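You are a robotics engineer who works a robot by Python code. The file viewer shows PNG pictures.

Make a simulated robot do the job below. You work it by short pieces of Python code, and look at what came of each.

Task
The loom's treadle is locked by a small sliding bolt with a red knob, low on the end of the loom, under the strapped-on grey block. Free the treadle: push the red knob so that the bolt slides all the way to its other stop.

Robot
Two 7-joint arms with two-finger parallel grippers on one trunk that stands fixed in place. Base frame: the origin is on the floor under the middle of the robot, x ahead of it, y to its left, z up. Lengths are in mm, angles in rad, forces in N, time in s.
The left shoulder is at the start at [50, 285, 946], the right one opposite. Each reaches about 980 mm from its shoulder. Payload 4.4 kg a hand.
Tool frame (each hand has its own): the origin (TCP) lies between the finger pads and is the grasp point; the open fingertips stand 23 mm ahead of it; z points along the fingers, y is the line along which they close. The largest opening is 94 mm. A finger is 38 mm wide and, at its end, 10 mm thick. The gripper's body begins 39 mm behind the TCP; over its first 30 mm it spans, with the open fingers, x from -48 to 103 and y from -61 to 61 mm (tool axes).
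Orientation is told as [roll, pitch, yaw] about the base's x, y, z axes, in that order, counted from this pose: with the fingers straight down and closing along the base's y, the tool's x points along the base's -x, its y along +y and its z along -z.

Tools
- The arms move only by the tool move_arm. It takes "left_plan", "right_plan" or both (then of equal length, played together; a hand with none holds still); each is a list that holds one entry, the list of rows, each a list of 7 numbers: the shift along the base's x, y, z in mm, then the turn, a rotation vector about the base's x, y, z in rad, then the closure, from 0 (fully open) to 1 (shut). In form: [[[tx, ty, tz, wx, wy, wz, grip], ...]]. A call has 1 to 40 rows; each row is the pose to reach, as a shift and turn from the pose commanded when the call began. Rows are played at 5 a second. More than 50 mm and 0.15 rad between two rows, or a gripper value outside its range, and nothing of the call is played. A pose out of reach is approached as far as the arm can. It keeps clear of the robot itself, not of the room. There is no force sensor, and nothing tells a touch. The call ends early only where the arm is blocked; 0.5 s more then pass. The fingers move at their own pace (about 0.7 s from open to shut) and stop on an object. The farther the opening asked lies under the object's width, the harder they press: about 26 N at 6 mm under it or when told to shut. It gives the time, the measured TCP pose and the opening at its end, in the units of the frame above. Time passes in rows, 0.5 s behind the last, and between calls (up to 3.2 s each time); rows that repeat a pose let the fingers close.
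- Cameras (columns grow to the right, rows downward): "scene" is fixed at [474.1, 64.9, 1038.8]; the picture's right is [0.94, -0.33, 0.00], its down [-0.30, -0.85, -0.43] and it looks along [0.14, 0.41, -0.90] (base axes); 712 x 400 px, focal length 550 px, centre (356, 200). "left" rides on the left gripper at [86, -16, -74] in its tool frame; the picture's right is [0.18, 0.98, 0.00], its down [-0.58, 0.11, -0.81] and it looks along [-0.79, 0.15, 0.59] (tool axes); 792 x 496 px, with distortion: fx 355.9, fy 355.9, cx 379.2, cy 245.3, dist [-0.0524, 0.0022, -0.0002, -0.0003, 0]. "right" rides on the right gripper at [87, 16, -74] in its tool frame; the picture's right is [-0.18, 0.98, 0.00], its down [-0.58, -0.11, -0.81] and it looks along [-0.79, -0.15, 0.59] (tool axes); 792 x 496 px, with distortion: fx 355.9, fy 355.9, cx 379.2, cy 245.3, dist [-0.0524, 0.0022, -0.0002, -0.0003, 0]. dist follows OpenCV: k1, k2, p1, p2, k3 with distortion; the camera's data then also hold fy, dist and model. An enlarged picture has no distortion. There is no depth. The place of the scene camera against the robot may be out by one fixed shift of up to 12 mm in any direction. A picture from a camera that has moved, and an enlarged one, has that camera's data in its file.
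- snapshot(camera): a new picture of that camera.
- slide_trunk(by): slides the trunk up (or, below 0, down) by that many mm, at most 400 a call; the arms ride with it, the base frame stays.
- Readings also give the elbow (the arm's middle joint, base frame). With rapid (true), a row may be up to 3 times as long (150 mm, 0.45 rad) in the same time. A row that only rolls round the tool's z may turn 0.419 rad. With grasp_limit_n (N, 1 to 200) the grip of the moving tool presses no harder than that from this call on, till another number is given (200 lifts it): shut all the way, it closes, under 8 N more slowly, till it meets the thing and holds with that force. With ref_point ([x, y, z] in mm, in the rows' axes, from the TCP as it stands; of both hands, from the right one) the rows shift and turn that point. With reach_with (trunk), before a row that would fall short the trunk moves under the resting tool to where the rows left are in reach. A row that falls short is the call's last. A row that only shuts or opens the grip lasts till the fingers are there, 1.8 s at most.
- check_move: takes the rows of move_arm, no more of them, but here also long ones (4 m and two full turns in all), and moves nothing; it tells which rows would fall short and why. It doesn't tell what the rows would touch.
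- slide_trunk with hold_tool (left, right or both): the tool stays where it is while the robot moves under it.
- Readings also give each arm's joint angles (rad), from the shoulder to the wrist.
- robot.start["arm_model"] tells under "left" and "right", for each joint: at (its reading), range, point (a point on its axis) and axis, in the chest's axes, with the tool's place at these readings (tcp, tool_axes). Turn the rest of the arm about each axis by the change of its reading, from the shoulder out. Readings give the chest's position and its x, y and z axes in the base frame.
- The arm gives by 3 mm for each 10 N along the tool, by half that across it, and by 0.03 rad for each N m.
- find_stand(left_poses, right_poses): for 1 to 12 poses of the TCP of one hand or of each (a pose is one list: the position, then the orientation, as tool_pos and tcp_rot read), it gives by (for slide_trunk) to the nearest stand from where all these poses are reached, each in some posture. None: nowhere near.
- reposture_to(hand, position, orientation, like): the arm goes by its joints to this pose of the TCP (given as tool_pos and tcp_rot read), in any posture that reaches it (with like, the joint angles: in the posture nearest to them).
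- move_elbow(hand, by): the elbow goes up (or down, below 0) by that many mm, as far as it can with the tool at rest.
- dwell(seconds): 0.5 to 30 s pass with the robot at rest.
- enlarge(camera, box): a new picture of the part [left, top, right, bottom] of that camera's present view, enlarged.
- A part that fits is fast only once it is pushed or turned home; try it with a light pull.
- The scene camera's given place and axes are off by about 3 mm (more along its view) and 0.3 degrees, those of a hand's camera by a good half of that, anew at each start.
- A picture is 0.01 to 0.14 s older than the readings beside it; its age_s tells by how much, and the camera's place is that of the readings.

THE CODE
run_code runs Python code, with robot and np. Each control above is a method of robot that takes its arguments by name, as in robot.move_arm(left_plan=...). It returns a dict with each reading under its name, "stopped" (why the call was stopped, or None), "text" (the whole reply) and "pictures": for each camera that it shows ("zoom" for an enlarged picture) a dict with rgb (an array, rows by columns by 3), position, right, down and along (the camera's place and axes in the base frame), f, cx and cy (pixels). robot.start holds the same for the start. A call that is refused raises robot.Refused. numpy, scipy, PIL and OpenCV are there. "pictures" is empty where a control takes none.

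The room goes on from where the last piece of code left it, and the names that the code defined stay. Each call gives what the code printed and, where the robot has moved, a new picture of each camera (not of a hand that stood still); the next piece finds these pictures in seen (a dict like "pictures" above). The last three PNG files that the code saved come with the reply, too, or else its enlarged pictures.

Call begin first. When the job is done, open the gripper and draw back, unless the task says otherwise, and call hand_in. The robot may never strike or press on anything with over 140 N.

Request:
begin()

```text
The code runs in /workdir/runs/start0.
time_s: 0.0
left_tool_pos: [353.9, 431.5, 452.8]
left_tcp_rot: [0.0, 0.001, -0.002]
left_finger_gap: 94.0
left_joint angles: [-0.307, 0.503, 0.052, 2.012, 0.496, -1.677, 0.166]
left_elbow: [-44.9, 485.8, 589.1]
right_tool_pos: [425.1, 81.0, 470.1]
right_tcp_rot: [-0.002, -0.001, 0.0]
right_finger_gap: 93.8
right_joint angles: [1.091, 0.089, -1.824, 1.562, -2.066, 1.302, -1.538]
right_elbow: [419.5, -303.1, 745.8]
trunk travel left (down, up): [-25.0, 538.0]
chest position: [0.3, -0.3, 945.0]
chest axes: [[1.0, 0.0, 0.0], [0.0, 1.0, 0.0], [0.0, 0.0, 1.0]]
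at 0 s; pictures: scene, right, left
```

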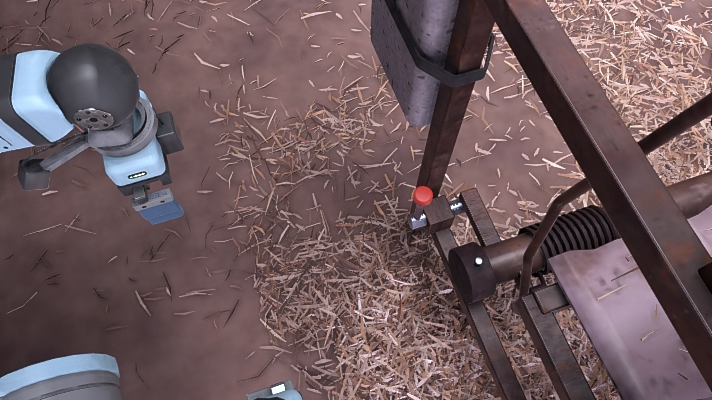

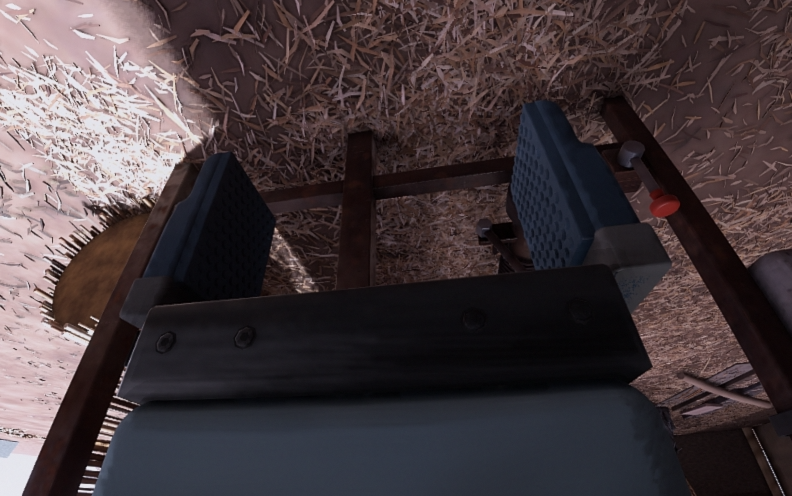

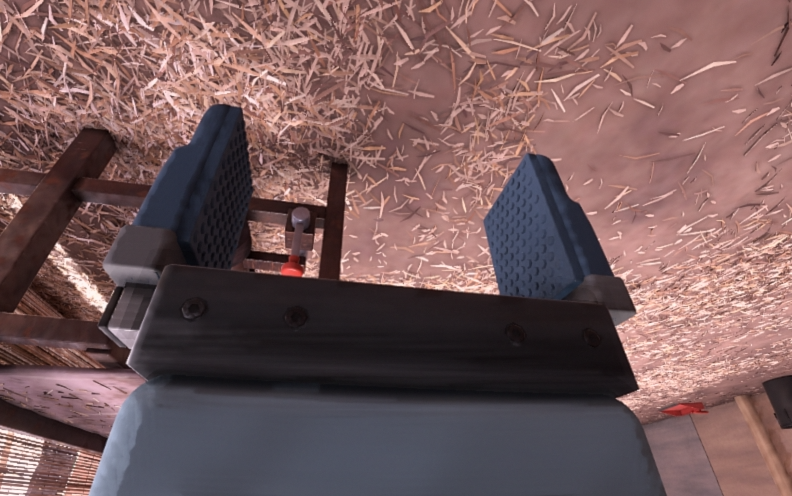

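```python
import json
print(robot.start.keys())
for k,p in robot.start['pictures'].items():
    print(k,{a:b for a,b in p.items() if a!='rgb'})
z1=robot.enlarge(camera='scene',box=[380,160,520,280])
z2=robot.enlarge(camera='right',box=[580,110,720,240])
z3=robot.enlarge(camera='left',box=[240,180,360,300])
for z in (z1,z2,z3):
    print({a:b for a,b in z['pictures']['zoom'].items() if a!='rgb'})
```

```text
dict_keys(['stopped', 'text', 'time_s', 'left_tool_pos', 'left_tcp_rot', 'left_finger_gap', 'left_joint angles', 'left_elbow', 'right_tool_pos', 'right_tcp_rot', 'right_finger_gap', 'right_joint angles', 'right_elbow', 'trunk travel left (down, up)', 'chest position', 'chest axes', 'pictures', 'arm_model'])
scene {'position': array([ 474.1,   64.9, 1038.8]), 'right': array([ 0.9445, -0.3285,  0.    ]), 'down': array([-0.2963, -0.8522, -0.4312]), 'along': array([ 0.1416,  0.4073, -0.9022]), 'f': 549.5, 'cx': 356.0, 'cy': 200.0, 'age_s': 0.102}
right {'position': array([337.8,  95.3, 544.4]), 'right': array([ 1.838e-01,  9.830e-01, -9.000e-04]), 'down': array([ 0.5813, -0.1079,  0.8065]), 'along': array([ 0.7927, -0.1488, -0.5912]), 'f': 355.9, 'cx': 379.2, 'cy': 245.3, 'fy': 355.9, 'dist': array([-0.0524,  0.0022, -0.0002, -0.0003,  0.    ]), 'model': 'radial', 'age_s': 0.034}
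left {'position': array([267.6, 413.7, 527. ]), 'right': array([-1.843e-01,  9.829e-01, -2.000e-04]), 'down': array([0.5811, 0.1091, 0.8064]), 'along': array([ 0.7927,  0.1484, -0.5912]), 'f': 355.9, 'cx': 379.2, 'cy': 245.3, 'fy': 355.9, 'dist': array([-0.0524,  0.0022, -0.0002, -0.0003,  0.    ]), 'model': 'radial', 'age_s': 0.039}
{'position': array([ 474.1,   64.9, 1038.8]), 'right': array([ 0.9445, -0.3285,  0.    ]), 'down': array([-0.2963, -0.8522, -0.4312]), 'along': array([ 0.1416,  0.4073, -0.9022]), 'f': 1831.7, 'cx': 42.7, 'cy': 133.3, 'age_s': 0.102}
{'position': array([337.8,  95.3, 544.4]), 'right': array([ 1.838e-01,  9.830e-01, -9.000e-04]), 'down': array([ 0.5813, -0.1079,  0.8065]), 'along': array([ 0.7927, -0.1488, -0.5912]), 'f': 1280.7, 'cx': -624.5, 'cy': 517.5, 'age_s': 0.034}
{'position': array([267.6, 413.7, 527. ]), 'right': array([-1.843e-01,  9.829e-01, -2.000e-04]), 'down': array([0.5811, 0.1091, 0.8064]), 'along': array([ 0.7927,  0.1484, -0.5912]), 'f': 1464.0, 'cx': 724.4, 'cy': 271.0, 'age_s': 0.039}
at 0 s; pictures: 002_zoom.png, 003_zoom.png, 004_zoom.png
```

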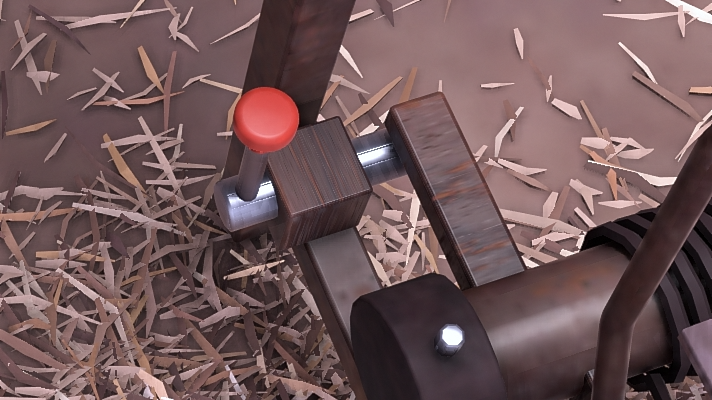

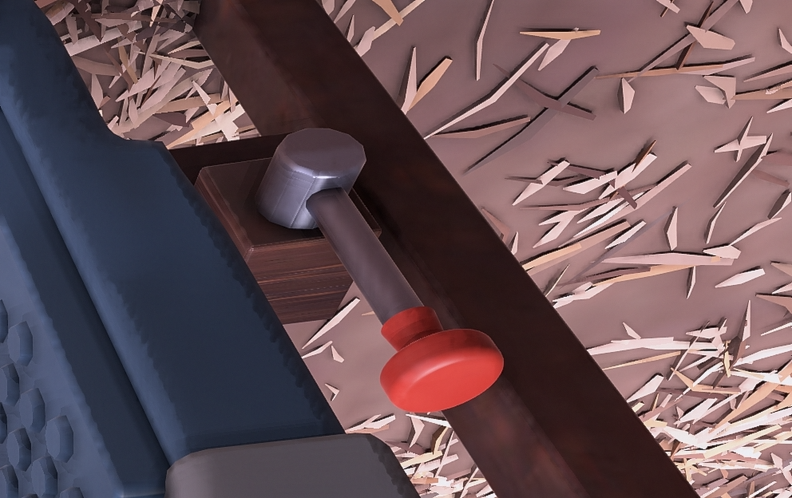

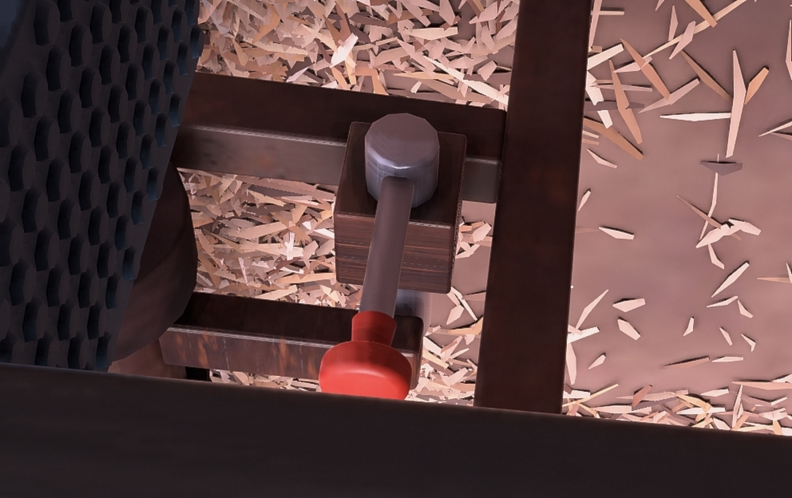

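```python
import cv2
def ray(p,u,v):
    if 'dist' in p and p.get('dist') is not None:
        K=np.array([[p['f'],0,p['cx']],[0,p.get('fy',p['f']),p['cy']],[0,0,1]])
        x,y=cv2.undistortPoints(np.array([[[u,v]]],float),K,np.array(p['dist'],float))[0,0]
    else:
        x=(u-p['cx'])/p['f'];y=(v-p['cy'])/p['f']
    d=x*np.array(p['right'])+y*np.array(p['down'])+np.array(p['along'])
    return np.array(p['position'],float),d/np.linalg.norm(d)
def tri(obs):
    A=np.zeros((3,3));b=np.zeros(3);R=[]
    for p,u,v in obs:
        o,d=ray(p,u,v);M=np.eye(3)-np.outer(d,d);A+=M;b+=M@o;R.append((o,M))
    X=np.linalg.solve(A,b)
    return X.round(1),[round(float(np.linalg.norm(M@(X-o))),1) for o,M in R]
def proj(p,X):
    d=np.array(X,float)-p['position']
    x=d@p['right']/(d@p['along']);y=d@p['down']/(d@p['along'])
    if 'dist' in p:
        r2=x*x+y*y;k=p['dist'];s=1+k[0]*r2+k[1]*r2*r2;x*=s;y*=s
    return np.array([p['cx']+p['f']*x,p['cy']+p['f']*y]).round(1)
def onz(p,u,v,z):
    o,d=ray(p,u,v);return (o+d*(z-o[2])/d[2]).round(1)
S,Rr,L=[z['pictures']['zoom'] for z in (z1,z2,z3)]
print('knob',tri([(S,266,120),(Rr,442,370),(L,365,375)]))
print('rod end',tri([(S,226,208),(Rr,320,153),(L,402,141)]))
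print('stem base',tri([(S,248,193),(Rr,328,203),(L,398,188)]))
print('block top corner near-right',tri([(S,287,218),(Rr,245,249),(L,335,213)]))
print('block top far-right',tri([(S,372,189),(L,336,282)]))
print('block top far-left',tri([(S,337,117),(L,450,292)]))
```

```text
knob (array([695. , 376.3, 268.3]), [7.9, 4.3, 4.0])
rod end (array([684.2, 375.6, 173.9]), [8.2, 5.3, 3.3])
stem base (array([694.5, 375.6, 187.9]), [7.1, 4.5, 2.9])
block top corner near-right (array([707.4, 353.2, 192.4]), [8.7, 6.4, 2.5])
block top far-right (array([748.7, 355.3, 198.3]), [5.8, 5.8])
block top far-left (array([748.7, 398.6, 197.1]), [5.5, 5.5])
at 0 s; pictures: none, as the robot has not moved
```

```python
print('knob',tri([(Rr,442,370),(L,365,375)]))
print('rod end',tri([(Rr,320,153),(L,402,141)]))
print('stem base',tri([(Rr,328,203),(L,398,188)]))
print('block top corner near-right',tri([(Rr,245,249),(L,335,213)]))
print('block bottom corner near-right',tri([(Rr,202,168),(L,351,123)]))
print('block top corner near-left',tri([(Rr,381,232),(L,456,224)]))
z4=robot.enlarge(camera='scene',box=[340,0,600,200])
z5=robot.enlarge(camera='scene',box=[400,175,490,245])
z6=robot.enlarge(camera='right',box=[560,60,792,440])
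print(robot.start['arm_model'])
```

```text
knob (array([694.7, 372.2, 267. ]), [0.6, 0.6])
rod end (array([685.8, 371.8, 171.1]), [1.0, 1.0])
stem base (array([696.1, 372.4, 185.5]), [0.6, 0.6])
block top corner near-right (array([712.1, 349.7, 187.6]), [0.9, 0.9])
block bottom corner near-right (array([709.4, 349.3, 145.1]), [1.1, 1.1])
block top corner near-left (array([711. , 394.3, 188. ]), [0.2, 0.2])
{'left': {'at': [-0.30683, 0.50196, 0.05184, 2.01289, 0.49637, -1.67744, 0.1665], 'range': [[-1.15192, 2.96706], [-0.40143, 2.56563], [-2.56563, 2.56563], [0.03491, 2.51327], [-2.86234, 2.86234], [-2.00713, 2.00713], [-3.00197, 3.00197]], 'point': [[50.0, 209.4, 0.0], [50.0, 285.0, 0.0], [16.6, 345.6, -105.3], [-42.0, 488.0, -356.6], [86.9, 476.0, -360.4], [353.6, 431.1, -331.5], [353.6, 431.1, -386.5]], 'axis': [[0.0, -1.0, 0.0], [0.9533, 0.0, -0.3021], [0.2648, -0.4811, 0.8357], [-0.0957, -0.8755, -0.4737], [-0.9806, 0.1648, -0.1064], [-0.1657, -0.9862, -0.0001], [-0.0001, -0.0001, 1.0]], 'slides': [False, False, False, False, False, False, False], 'tcp': [353.6, 431.2, -493.5], 'tool_axes': [[-1.0, -0.0001, -0.0001], [-0.0001, 1.0, 0.0001], [0.0001, 0.0001, -1.0]]}, 'right': {'at': [1.08996, 0.08884, -1.82369, 1.56259, -2.0663, 1.30236, -1.53711], 'range': [[-1.15192, 2.96706], [-0.40143, 2.56563], [-2.56563, 2.56563], [0.03491, 2.51327], [-2.86234, 2.86234], [-2.00713, 2.00713], [-3.00197, 3.00197]], 'point': [[50.0, -209.4, 0.0], [50.0, -285.0, 0.0], [161.3, -296.2, -58.0], [420.1, -302.9, -198.7], [433.7, -181.5, -241.8], [424.9, 80.6, -314.0], [424.9, 80.6, -369.0]], 'axis': [[0.0, -1.0, 0.0], [-0.4624, 0.0, -0.8866], [0.8832, -0.0886, -0.4606], [0.4674, 0.2493, 0.8482], [-0.0324, 0.9636, -0.2654], [-0.9994, -0.0336, 0.0], [0.0, -0.0001, -1.0]], 'slides': [False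, False, False, False, False, False, False], 'tcp': [424.9, 80.5, -476.0], 'tool_axes': [[-1.0, 0.0001, 0.0], [0.0001, 1.0, -0.0001], [0.0, -0.0001, -1.0]]}}
at 0 s; pictures: 005_zoom.png, 006_zoom.png, 007_zoom.png
```

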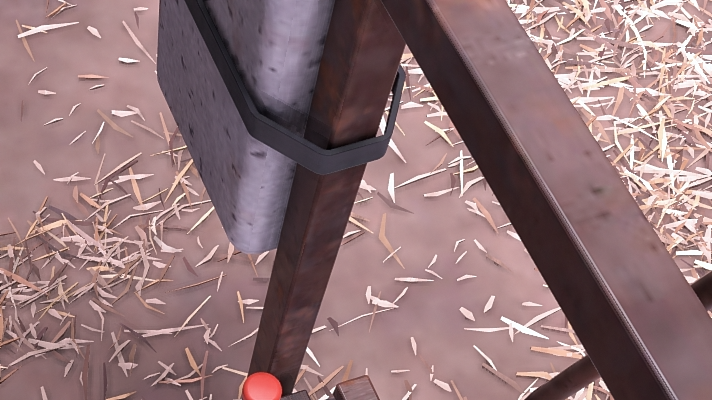

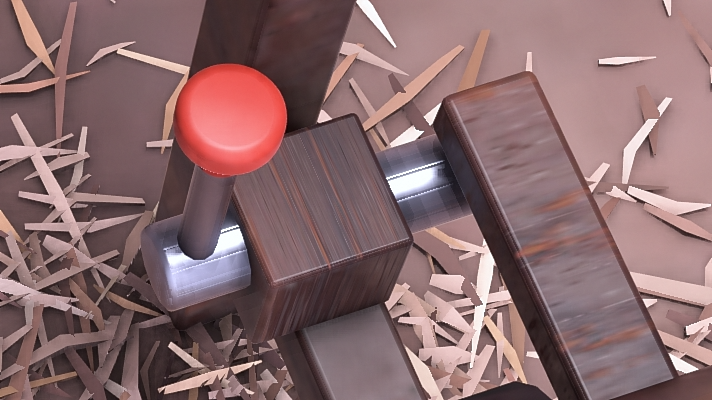

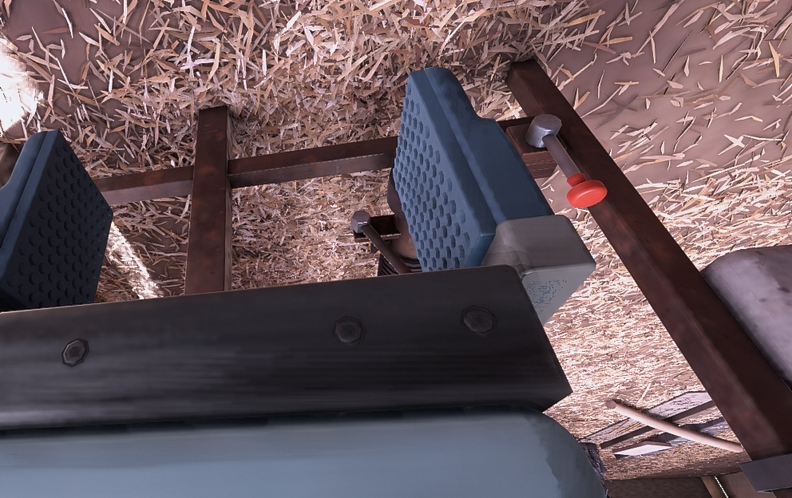

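```python
P0=robot.start['pictures']
print('post foot',tri([(P0['left'],339,162),(P0['right'],612,97)]))
from scipy.spatial.transform import Rotation as Rot
R0=np.diag([-1.,1,-1])
def Rof(rpy): return Rot.from_euler('xyz',rpy).as_matrix()@R0
def rpyof(R): return Rot.from_matrix(R@R0.T).as_euler('xyz')
cmd={h:(np.array(robot.start[h+'_tool_pos'],float),Rof(robot.start[h+'_tcp_rot'])) for h in ('left','right')}
def rows_to(h,pos,R,grip,step=30,astep=0.1,frm=None):
    p0,Ra=frm or cmd[h]
    d=np.array(pos,float)-p0; w=Rot.from_matrix(R@Ra.T).as_rotvec()
    n=int(max(1,np.ceil(np.linalg.norm(d)/step),np.ceil(np.linalg.norm(w)/astep)))
    return [[*(d*(i+1)/n).tolist(),*(w*(i+1)/n).tolist(),grip] for i in range(n)]
def show(r,h):
    print('t',r['time_s'],'stopped',r['stopped'],h,r[h+'_tool_pos'],r[h+'_tcp_rot'],'gap',r[h+'_finger_gap'],'elbow',r[h+'_elbow'],'q',r[h+'_joint angles'],'chest',r['chest position'])
def go(h,pos,R,grip,step=30,astep=0.1,**kw):
    rows=rows_to(h,pos,R,grip,step,astep)
    r=robot.move_arm(**{h+'_plan':[rows]},**kw)
    if r['stopped'] is None: cmd[h]=(np.array(pos,float),R.copy())
    else:
        print(r['text']); cmd[h]=(np.array(r[h+'_tool_pos'],float),Rof(r[h+'_tcp_rot']))
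    show(r,h); return r
Rl=Rof([0,-0.6,0])
print(Rl)
print(robot.check_move(left_plan=[rows_to('left',[400,431,453],Rl,0)])['text'])
```

```text
post foot (array([7.241e+02, 4.213e+02, 5.000e-01]), [0.2, 0.2])
[[-0.82533561  0.          0.56464247]
 [ 0.          1.          0.        ]
 [-0.56464247  0.         -0.82533561]]
every row is in reach
at 0 s; pictures: scene
```

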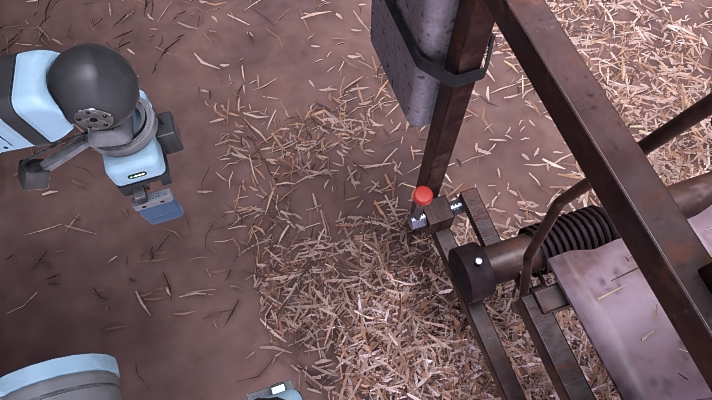

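```python
r=go('left',[420,431,453],Rof([0,-0.75,0]),0)
```

```text
t 2.0 stopped None left [419.7, 430.8, 451.4] [-0.002, -0.749, 0.0] gap 94.0 elbow [-92.6, 439.3, 579.0] q [-0.421, 0.374, 0.127, 1.995, 0.356, -0.841, 0.054] chest [0.3, -0.3, 945.0]
at 2 s; pictures: scene, left
```

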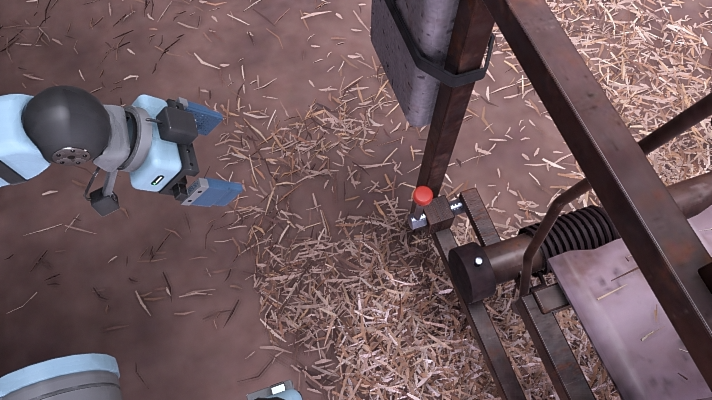

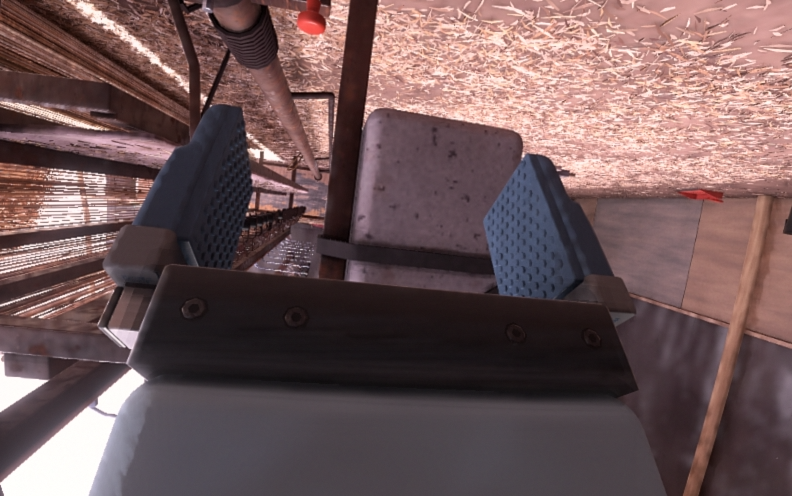

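```python
P1=dict(seen)
Sc=P0['scene']
print('knob',tri([(P1['left'],311,24),(L,365,375),(Rr,442,370)]))
print('block bottom near corner',tri([(P1['left'],372,110),(Sc,413,125)]))
print('block bottom far corner',tri([(P1['left'],520,133),(Sc,371,38)]))
print('strap at post',tri([(P1['left'],322,246),(Sc,451,80)]))
def onx(p,u,v,x):
    o,d=ray(p,u,v);return (o+d*(x-o[0])/d[0]).round(1)
for uv in [(351,0),(378,0),(327,220),(352,220),(100,330),(0,320),(100,362)]:
    print(uv,onx(P1['left'],*uv,715))
for uv in [(486,0),(712,370),(600,190)]:
    print(uv,onx(Sc,*uv,715))
for uv in [(500,0),(712,340),(547,0),(712,255)]:
    print(uv,onz(Sc,*uv,600))
print('housing',onx(Sc,449,255,712),onx(Sc,468,300,712))
```

```text
knob (array([694.2, 372. , 268.1]), [1.2, 0.4, 1.2])
block bottom near corner (array([700.8, 454. , 349.1]), [9.7, 9.7])
block bottom far corner (array([702.6, 631.2, 346.1]), [11.3, 11.3])
strap at post (array([718.2, 413.7, 502.8]), [6.0, 6.0])
(351, 0) [715.  409.4 226.7]
(378, 0) [715.  438.6 220.9]
(327, 220) [715.  411.1 468.9]
(352, 220) [715.  439.4 465.5]
(100, 330) [715.  171.8 621.1]
(0, 320) [715.   62.4 620.9]
(100, 362) [715.  172.2 659.4]
(486, 0) [715.  390.8 659.2]
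(712, 370) [715.   39.7 661.9]
(600, 190) [715.  182.7 658.4]
(500, 0) [766.7 436.7 600. ]
(712, 340) [768.1  55.1 600. ]
(547, 0) [814.3 420.1 600. ]
(712, 255) [810.1 115.6 600. ]
housing [712.  298.1 211.3] [712.  222.2 206.1]
at 2 s; pictures: none, as the robot has not moved
```

```python
def Rpush(phi,pitch): return Rot.from_euler('y',-pitch).as_matrix()@Rot.from_euler('x',phi).as_matrix()@Rot.from_euler('z',np.pi/2).as_matrix()@R0
for pitch in (0,0.12,0.2):
    Rp=Rpush(np.radians(22),pitch)
    print(pitch,Rp.round(2).tolist(),rpyof(Rp))
    p0,Ra=cmd['left']
    w=Rot.from_matrix(Rp@Ra.T).as_rotvec()
    rows=[[*(np.array(p)-p0).tolist(),*w.tolist(),0] for p in ([520,350,380],[672,350,330],[672,366,268],[620,366,268])]
    print(robot.check_move(left_plan=[rows])['text'])
```

```text
0 [[-0.0, -1.0, 0.0], [-0.93, 0.0, 0.37], [-0.37, 0.0, -0.93]] [ 1.11022302e-16 -3.83972435e-01  1.57079633e+00]
every row is in reach
0.12 [[0.04, -0.99, 0.11], [-0.93, 0.0, 0.37], [-0.37, -0.12, -0.92]] [-0.12932319 -0.38106864  1.61912554]
every row is in reach
0.2 [[0.07, -0.98, 0.18], [-0.93, 0.0, 0.37], [-0.37, -0.2, -0.91]] [-0.215243   -0.37593178  1.65089222]
every row is in reach
at 2 s; pictures: scene
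```

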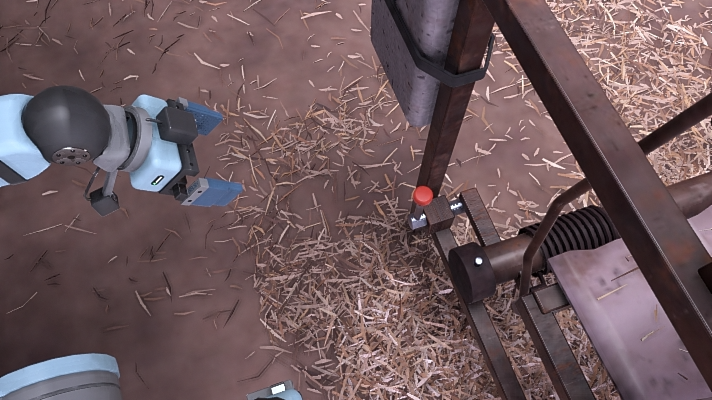

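```python
Rp=Rpush(np.radians(22),0.10)
r=go('left',[500,370,380],Rp,0)
r=go('left',[580,355,345],Rp,0,step=20)
```

```text
t 6.2 stopped None left [499.6, 370.6, 378.6] [-0.107, -0.385, 1.611] gap 94.0 elbow [91.4, 382.8, 540.2] q [0.054, 0.243, -0.199, 1.588, -0.15, -1.578, 1.782] chest [0.2, -0.3, 944.9]
t 7.7 stopped None left [579.0, 356.3, 345.6] [-0.105, -0.385, 1.611] gap 94.0 elbow [174.9, 359.1, 552.0] q [0.257, 0.194, -0.255, 1.269, -0.154, -1.464, 1.812] chest [0.3, -0.3, 944.7]
at 8 s; pictures: scene, left
```

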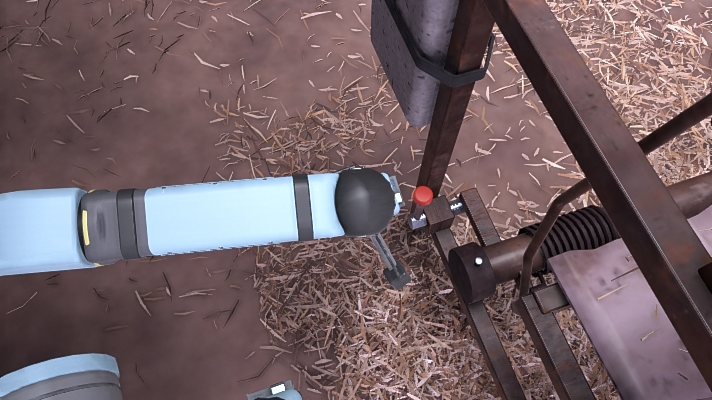

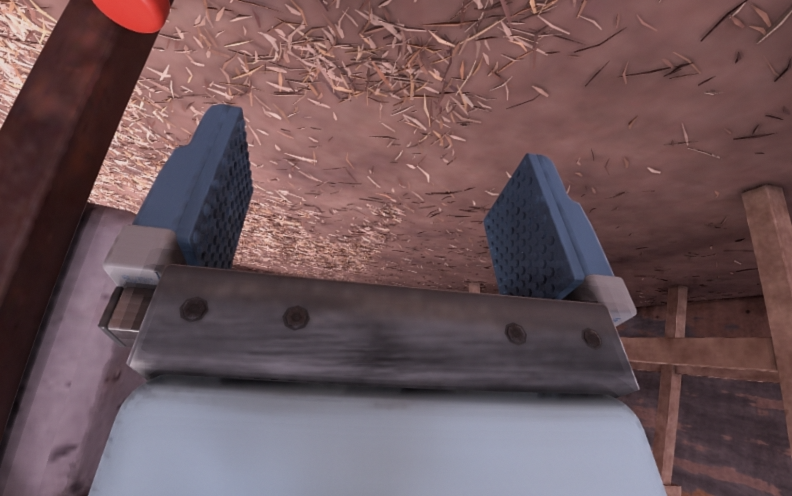

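```python
K0=np.array([694.5,372,267])
print(proj(seen['left'],K0))
P2=dict(seen)
r=go('left',[668,355,328],Rp,0,step=12)
P3=dict(seen)
print(proj(r['pictures']['left'],K0) if 'left' in r['pictures'] else None)
```

```text
[132.7  -2.7]
t 9.7 stopped None left [667.9, 353.7, 327.7] [-0.106, -0.384, 1.61] gap 94.0 elbow [272.8, 336.1, 592.8] q [0.511, 0.134, -0.281, 0.855, -0.152, -1.306, 1.817] chest [0.3, -0.3, 944.6]
None
at 10 s; pictures: scene, left
```

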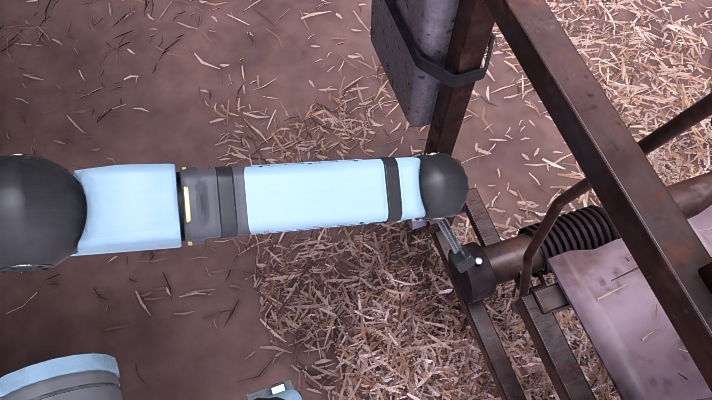

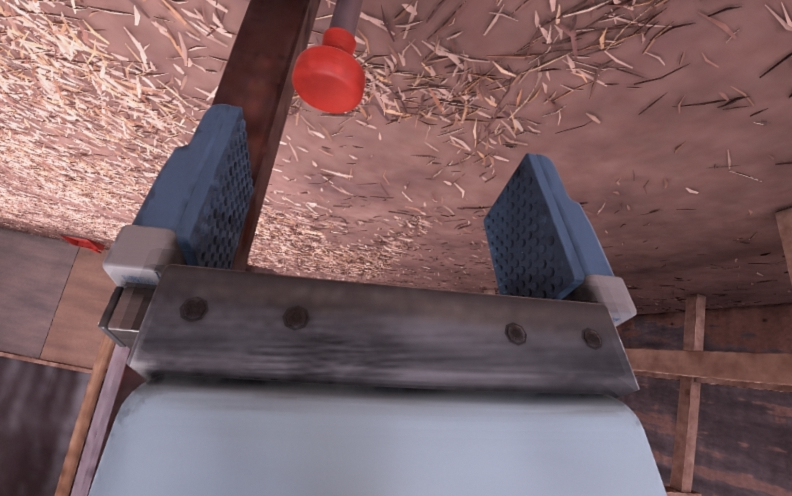

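```python
P3=dict(seen)
print(proj(seen['left'],K0))
def redblob(p,box=None):
    im=p['rgb'].astype(int)
    m=((im[...,0]>110)&(im[...,0]>1.9*im[...,1])&(im[...,0]>1.9*im[...,2])).astype(np.uint8)
    n,lab,st,c=cv2.connectedComponentsWithStats(m)
    o=np.argsort(-st[1:,4])[:3]+1
    return [(st[i].tolist(),c[i].round(1).tolist()) for i in o]
print(redblob(seen['left']))
print('knob',tri([(seen['left'],329,79),(P1['left'],311,24),(L,365,375),(Rr,442,370)]))
s=robot.snapshot(camera='right')
z=robot.enlarge(camera='right',box=[560,90,792,290])
```

```text
[332.6  85.3]
[([291, 27, 75, 88, 4601], [329.9, 73.4]), ([63, 236, 41, 17, 261], [83.6, 243.2])]
knob (array([696.2, 371.9, 266.5]), [1.6, 1.8, 0.4, 1.5])
at 10 s; pictures: 022_zoom.png
```

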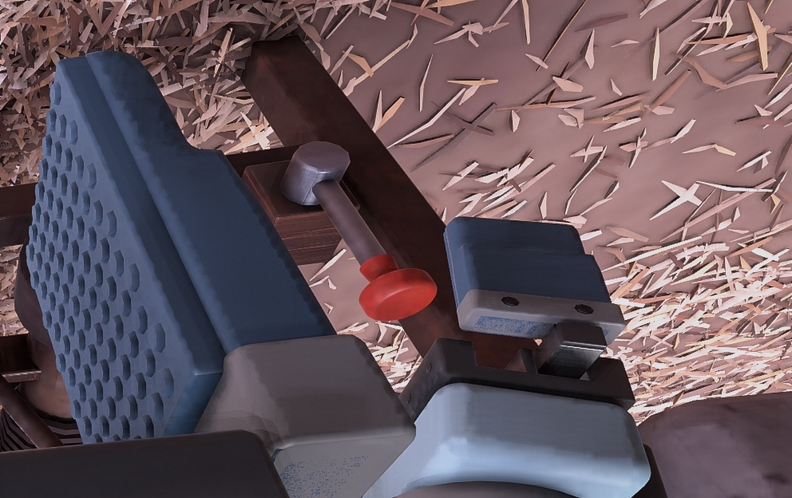

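```python
r=go('left',[673,362,298],Rp,0,step=8)
r=go('left',[673,367,268],Rp,0,step=6)
z=robot.enlarge(camera='right',box=[560,90,792,290])
z=robot.enlarge(camera='scene',box=[380,150,540,310])
```

```text
t 11.1 stopped None left [672.8, 361.4, 296.7] [-0.106, -0.384, 1.611] gap 94.0 elbow [291.4, 327.4, 603.2] q [0.567, 0.115, -0.283, 0.679, -0.164, -1.189, 1.834] chest [0.3, -0.3, 944.6]
t 12.6 stopped None left [673.5, 366.2, 267.6] [-0.107, -0.384, 1.61] gap 94.0 elbow [311.8, 317.8, 616.0] q [0.63, 0.094, -0.288, 0.482, -0.178, -1.061, 1.861] chest [0.3, -0.3, 944.6]
at 13 s; pictures: scene, left, 025_zoom.png, 026_zoom.png
```

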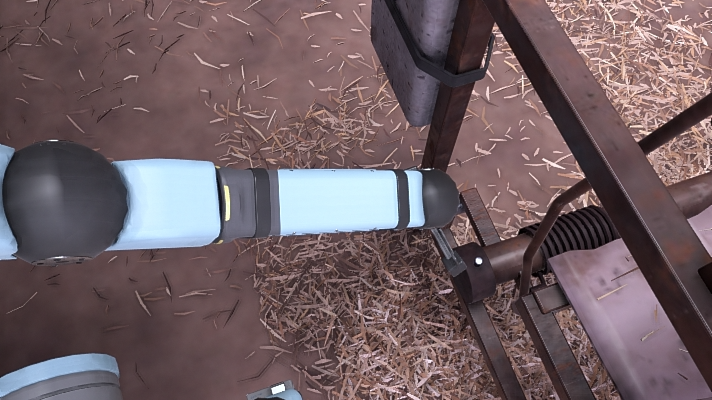

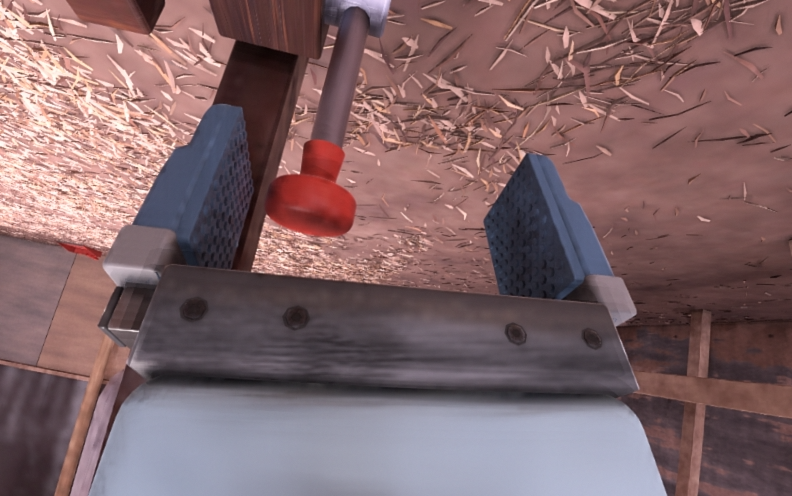

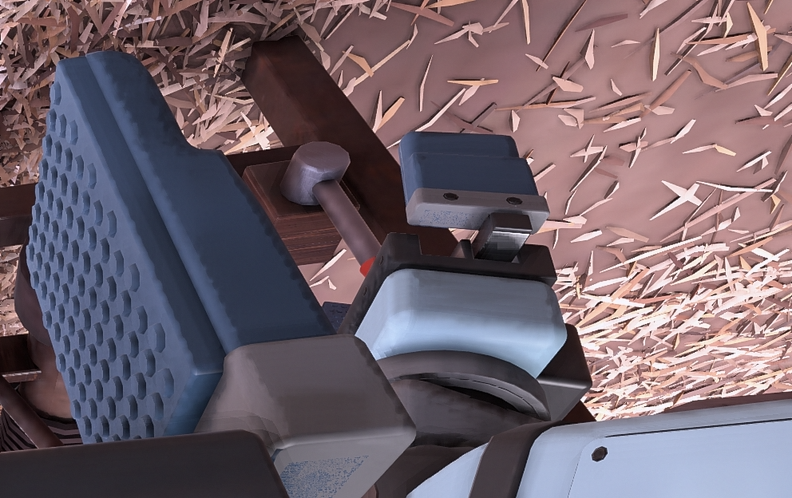

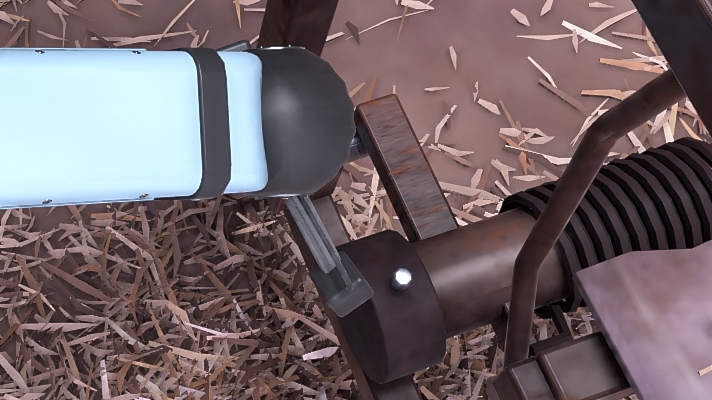

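```python
def ony(p,u,v,y):
    o,d=ray(p,u,v);return (o+d*(y-o[1])/d[1]).round(1)
def meas():
    p=robot.snapshot(camera='left')['pictures']['left']
    im=p['rgb'].astype(int)
    m=((im[...,0]>80)&(im[...,0]>1.9*im[...,1])&(im[...,0]>1.9*im[...,2])).astype(np.uint8)
    n,lab,st,c=cv2.connectedComponentsWithStats(m)
    i=np.argmax(st[1:,4])+1
    return c[i].round(1),st[i].tolist(),ony(p,*c[i],372)
print(meas())
for x in (667,662,657,652):
    r=go('left',[x,367,268],Rp,0,step=2.5)
    m=meas(); print('cmd',x,'lag',round(r['left_tool_pos'][0]-x,1),m)
    if r['stopped'] or r['left_tool_pos'][0]-x>3: break
z=robot.enlarge(camera='right',box=[560,90,792,290])
z=robot.enlarge(camera='scene',box=[380,150,540,310])
```

```text
(array([314.4, 194. ]), [266, 139, 90, 98, 5711], array([696.3, 372. , 260.7]))
t 13.5 stopped None left [667.6, 365.3, 268.0] [-0.106, -0.383, 1.608] gap 94.0 elbow [302.1, 320.5, 614.2] q [0.599, 0.101, -0.286, 0.538, -0.176, -1.084, 1.857] chest [0.3, -0.3, 944.6]
cmd 667 lag 0.6 (array([298.7, 190.2]), [257, 136, 81, 98, 5413], array([696.6, 372. , 259.8]))
t 14.2 stopped None left [662.4, 366.3, 266.3] [-0.106, -0.383, 1.608] gap 94.0 elbow [295.5, 324.1, 605.6] q [0.583, 0.105, -0.284, 0.565, -0.176, -1.094, 1.855] chest [0.3, -0.2, 944.5]
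cmd 662 lag 0.4 (array([291.7, 189.6]), [247, 135, 84, 99, 5353], array([694.1, 372. , 259.5]))
t 14.9 stopped None left [658.1, 366.8, 267.3] [-0.111, -0.385, 1.611] gap 94.0 elbow [288.6, 326.3, 601.5] q [0.56, 0.11, -0.283, 0.604, -0.176, -1.108, 1.855] chest [0.2, -0.3, 944.6]
cmd 657 lag 1.1 (array([290.4, 189.3]), [239, 135, 92, 98, 5517], array([689.9, 372. , 259.4]))
t 15.6 stopped None left [652.8, 366.5, 267.4] [-0.109, -0.385, 1.609] gap 94.0 elbow [278.0, 329.3, 596.7] q [0.538, 0.117, -0.281, 0.646, -0.175, -1.127, 1.852] chest [0.3, -0.2, 944.6]
cmd 652 lag 0.8 (array([291.4, 188.2]), [246, 134, 85, 98, 5423], array([683.2, 372. , 259.9]))
at 16 s; pictures: scene, left, 037_zoom.png, 038_zoom.png
```

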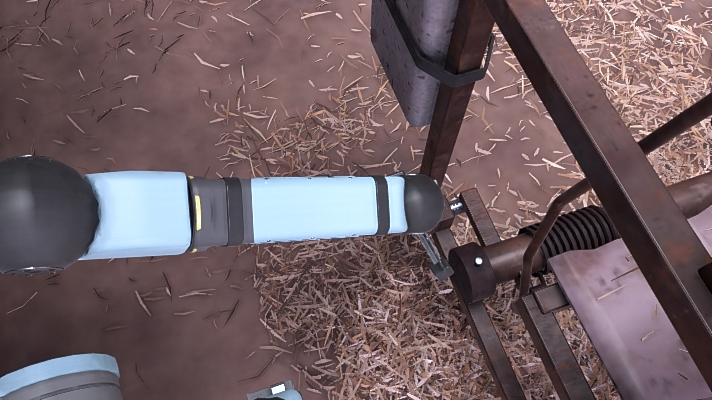

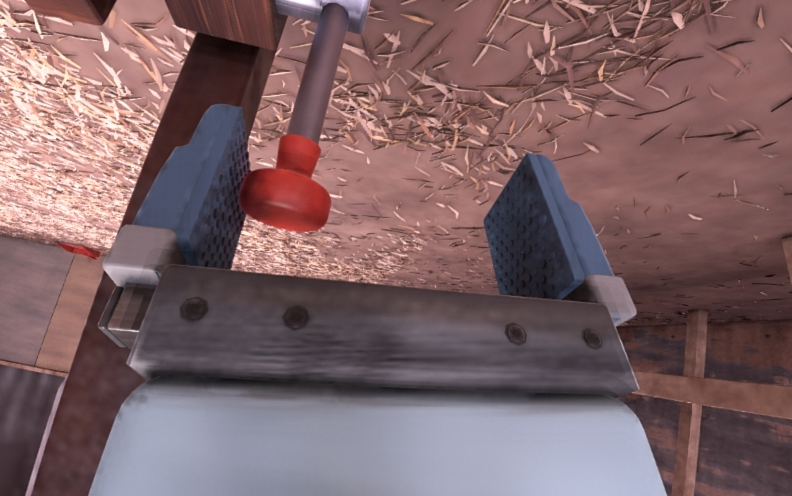

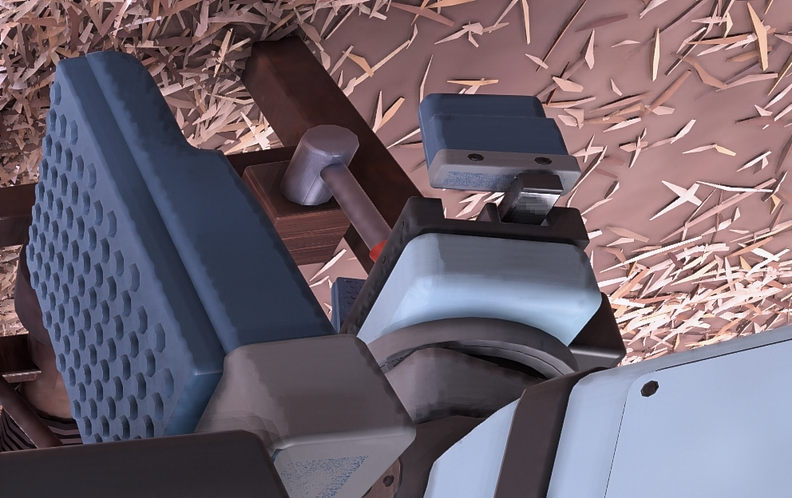

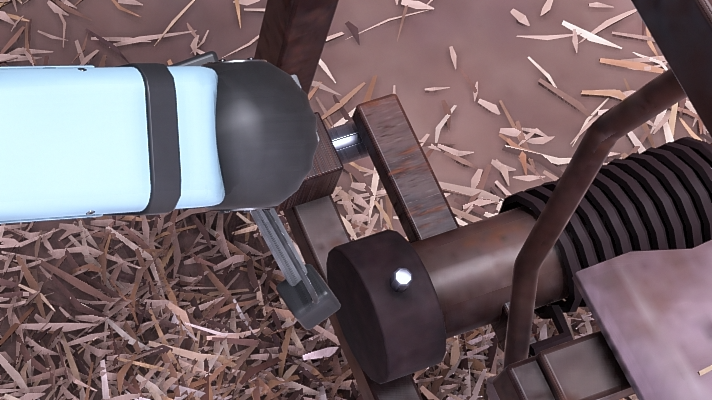

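```python
last=683.2
for x in range(648,615,-4):
    r=go('left',[x,367,268],Rp,0,step=2)
    m=meas(); print('cmd',x,'lag',round(r['left_tool_pos'][0]-x,1),m)
    if r['stopped'] or r['left_tool_pos'][0]-x>2.5 or last-m[2][0]<1.5: break
    last=m[2][0]
z=robot.enlarge(camera='right',box=[560,90,792,290])
z=robot.enlarge(camera='scene',box=[380,150,540,310])
```

```text
t 16.2 stopped None left [649.2, 365.5, 267.9] [-0.109, -0.385, 1.609] gap 94.0 elbow [275.4, 331.3, 593.1] q [0.522, 0.12, -0.279, 0.67, -0.175, -1.138, 1.852] chest [0.3, -0.2, 944.6]
cmd 648 lag 1.2 (array([290.4, 188.3]), [246, 134, 85, 98, 5567], array([681.6, 372. , 260.7]))
t 17.2 stopped None left [644.7, 365.2, 268.0] [-0.109, -0.385, 1.607] gap 94.0 elbow [273.4, 332.2, 591.1] q [0.508, 0.124, -0.279, 0.696, -0.173, -1.147, 1.848] chest [0.3, -0.3, 944.6]
cmd 644 lag 0.7 (array([290.3, 187. ]), [246, 132, 85, 99, 5643], array([676.5, 372. , 259.2]))
t 17.9 stopped None left [641.3, 367.4, 267.9] [-0.112, -0.384, 1.609] gap 94.0 elbow [261.2, 332.7, 586.4] q [0.49, 0.127, -0.278, 0.723, -0.175, -1.154, 1.85] chest [0.2, -0.3, 944.6]
cmd 640 lag 1.3 (array([289.9, 187.3]), [245, 132, 86, 99, 5693], array([671.6, 372. , 260.5]))
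t 18.6 stopped None left [637.0, 365.7, 268.1] [-0.108, -0.385, 1.608] gap 94.0 elbow [256.7, 330.8, 583.4] q [0.473, 0.133, -0.276, 0.75, -0.173, -1.166, 1.848] chest [0.3, -0.2, 944.5]
cmd 636 lag 1.0 (array([290.9, 186.9]), [247, 132, 84, 99, 5544], array([667.2, 372. , 260.5]))
t 19.2 stopped None left [631.8, 367.1, 268.8] [-0.108, -0.382, 1.609] gap 94.0 elbow [252.7, 335.6, 581.0] q [0.463, 0.134, -0.274, 0.768, -0.173, -1.173, 1.848] chest [0.3, -0.2, 944.5]
cmd 632 lag -0.2 (array([290.7, 186.8]), [247, 132, 84, 99, 5569], array([664. , 372. , 259.4]))
t 20.1 stopped None left [628.2, 366.8, 269.2] [-0.11, -0.386, 1.612] gap 94.0 elbow [245.9, 336.1, 576.4] q [0.449, 0.136, -0.274, 0.789, -0.175, -1.18, 1.85] chest [0.2, -0.4, 944.6]
cmd 628 lag 0.2 (array([291. , 186.8]), [247, 132, 84, 98, 5525], array([659.8, 372. , 258.7]))
t 20.7 stopped None left [624.5, 365.6, 268.1] [-0.109, -0.383, 1.612] gap 94.0 elbow [243.7, 334.8, 576.2] q [0.435, 0.14, -0.272, 0.81, -0.175, -1.187, 1.85] chest [0.2, -0.4, 944.6]
cmd 624 lag 0.5 (array([291.1, 188.5]), [247, 134, 84, 99, 5486], array([655.4, 372. , 260.2]))
t 21.4 stopped None left [621.9, 363.5, 266.9] [-0.112, -0.383, 1.607] gap 94.0 elbow [239.1, 340.2, 576.0] q [0.421, 0.143, -0.271, 0.831, -0.175, -1.192, 1.848] chest [0.2, -0.3, 944.6]
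cmd 620 lag 1.9 (array([291. , 188.4]), [248, 134, 83, 98, 5493], array([652.8, 372. , 259.8]))
t 22.0 stopped None left [620.2, 366.0, 268.0] [-0.112, -0.384, 1.608] gap 94.1 elbow [235.7, 342.6, 574.0] q [0.415, 0.143, -0.271, 0.841, -0.175, -1.196, 1.848] chest [0.5, -0.2, 944.5]
cmd 616 lag 4.2 (array([290.8, 188.3]), [248, 134, 83, 98, 5484], array([651.2, 372. , 259.5]))
at 22 s; pictures: scene, left, 058_zoom.png, 059_zoom.png
```

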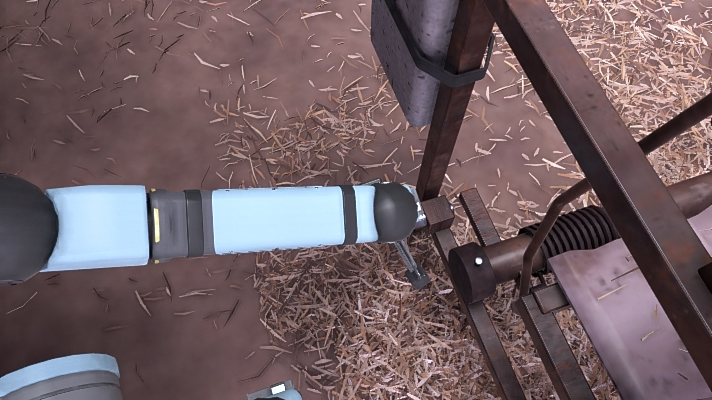

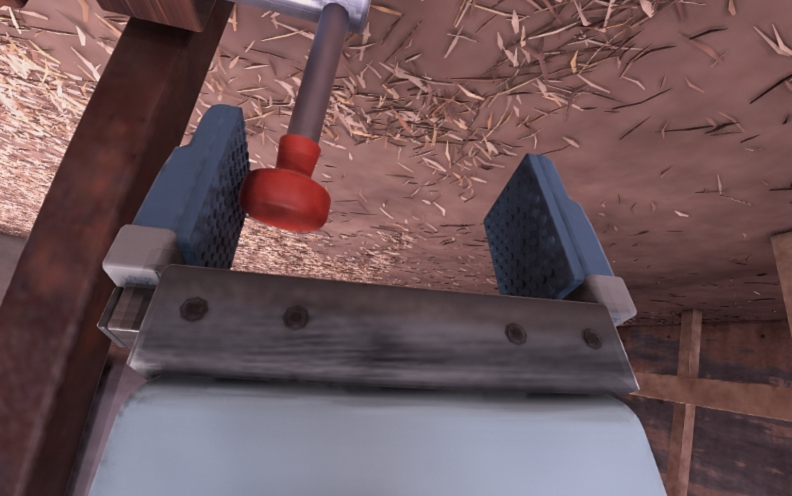

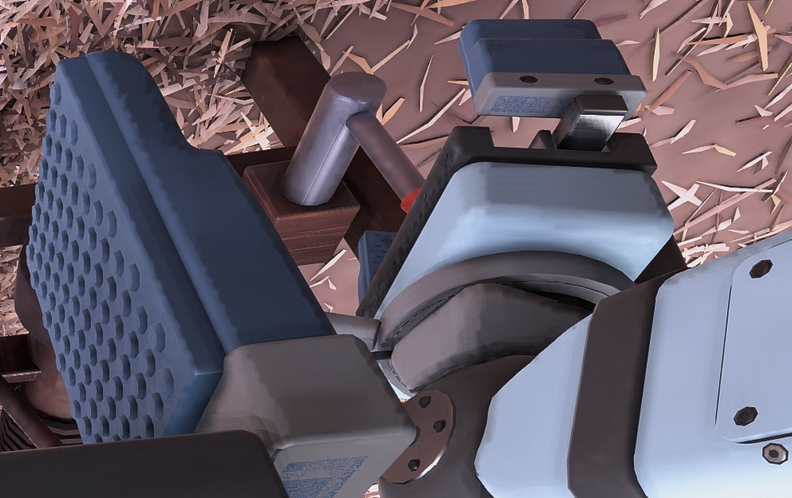

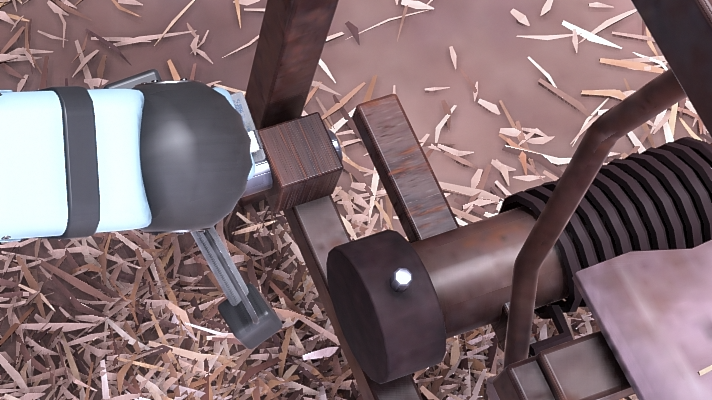

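```python
def zr(): return robot.enlarge(camera='right',box=[625,100,705,170])['pictures']['zoom']
za=zr()
r=go('left',[613.5,367,268],Rp,0,step=1.5)
print(meas())
zb=zr()
def rodshift(a,b):
    ga=cv2.cvtColor(a['rgb'],cv2.COLOR_RGB2GRAY);gb=cv2.cvtColor(b['rgb'],cv2.COLOR_RGB2GRAY)
    c=proj(a,[641,372,171]).astype(int)
    t=ga[max(0,c[1]-50):c[1]+50,c[0]-70:c[0]+70]
    res=cv2.matchTemplate(gb,t,cv2.TM_CCOEFF_NORMED);_,mx,_,loc=cv2.minMaxLoc(res)
    return loc[0]-(c[0]-70),loc[1]-max(0,c[1]-50),round(mx,3),'px per mm',(proj(a,[631,372,171])-proj(a,[641,372,171]))/10
print(rodshift(za,zb))
```

```text
t 22.6 stopped None left [620.1, 366.2, 268.1] [-0.109, -0.383, 1.606] gap 94.1 elbow [236.4, 338.4, 572.3] q [0.414, 0.145, -0.271, 0.843, -0.173, -1.196, 1.845] chest [0.6, -0.1, 944.5]
(array([290.7, 188.2]), [248, 134, 83, 98, 5465], array([649.7, 372. , 260.7]))
(np.int64(0), np.int64(0), 0.995, 'px per mm', array([ 2.45, -4.92]))
at 23 s; pictures: scene, 061_zoom.png, 064_zoom.png
```

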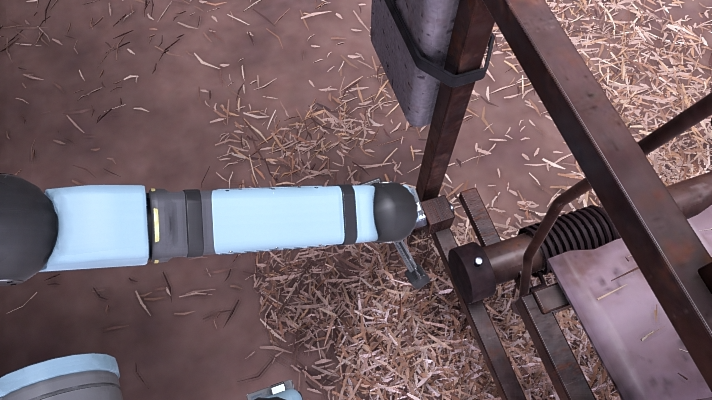

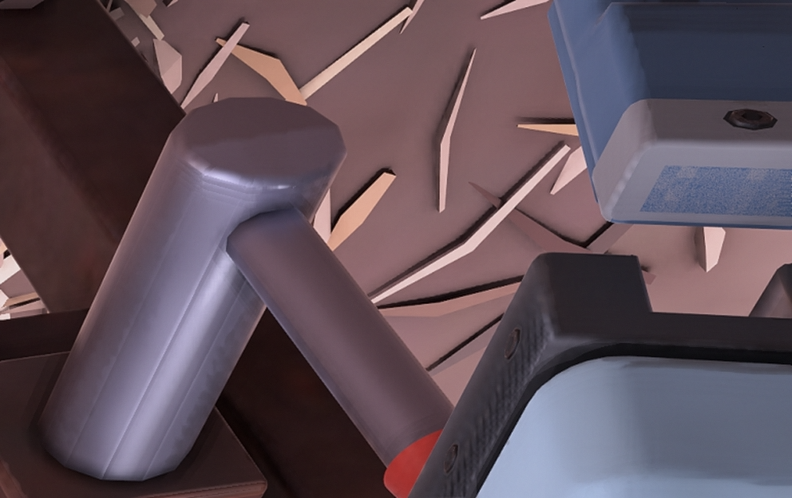

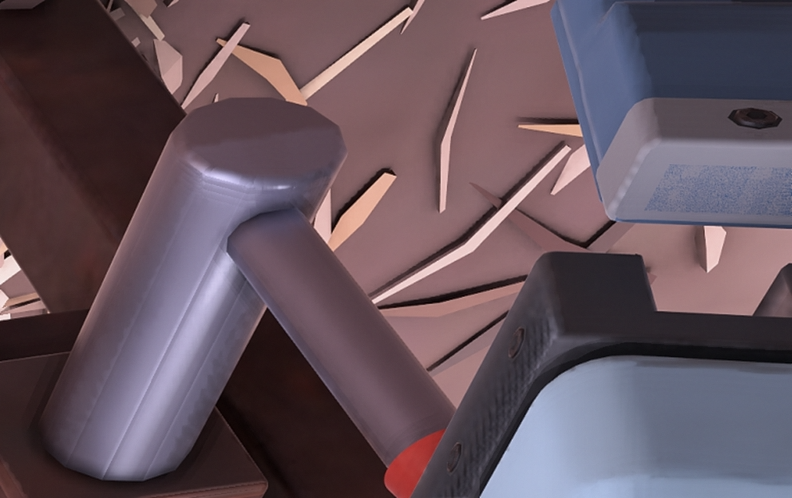

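```python
r=go('left',[636,366,268],Rp,0,step=6)
r=go('left',[636,356,345],Rp,0,step=12)
r=go('left',[470,390,430],Rp,0,step=25)
r=robot.dwell(seconds=2)
zc=zr()
print(rodshift(zb,zc))
z=robot.enlarge(camera='scene',box=[380,160,520,280])
```

```text
t 23.9 stopped None left [636.4, 365.2, 266.2] [-0.106, -0.382, 1.613] gap 94.0 elbow [260.1, 334.9, 584.8] q [0.475, 0.126, -0.269, 0.744, -0.18, -1.166, 1.852] chest [0.3, -0.3, 944.6]
t 25.7 stopped None left [636.4, 357.8, 344.1] [-0.109, -0.383, 1.615] gap 94.0 elbow [230.3, 348.2, 572.4] q [0.405, 0.164, -0.264, 1.061, -0.148, -1.401, 1.803] chest [0.3, -0.3, 945.0]
t 27.7 stopped None left [469.5, 388.5, 428.6] [-0.111, -0.383, 1.613] gap 94.0 elbow [66.8, 409.2, 543.9] q [-0.014, 0.314, -0.171, 1.777, -0.089, -1.682, 1.768] chest [0.3, -0.3, 945.3]
(np.int64(0), np.int64(-1), 0.945, 'px per mm', array([ 2.45, -4.92]))
at 30 s; pictures: scene, left, 070_zoom.png, 071_zoom.png
```

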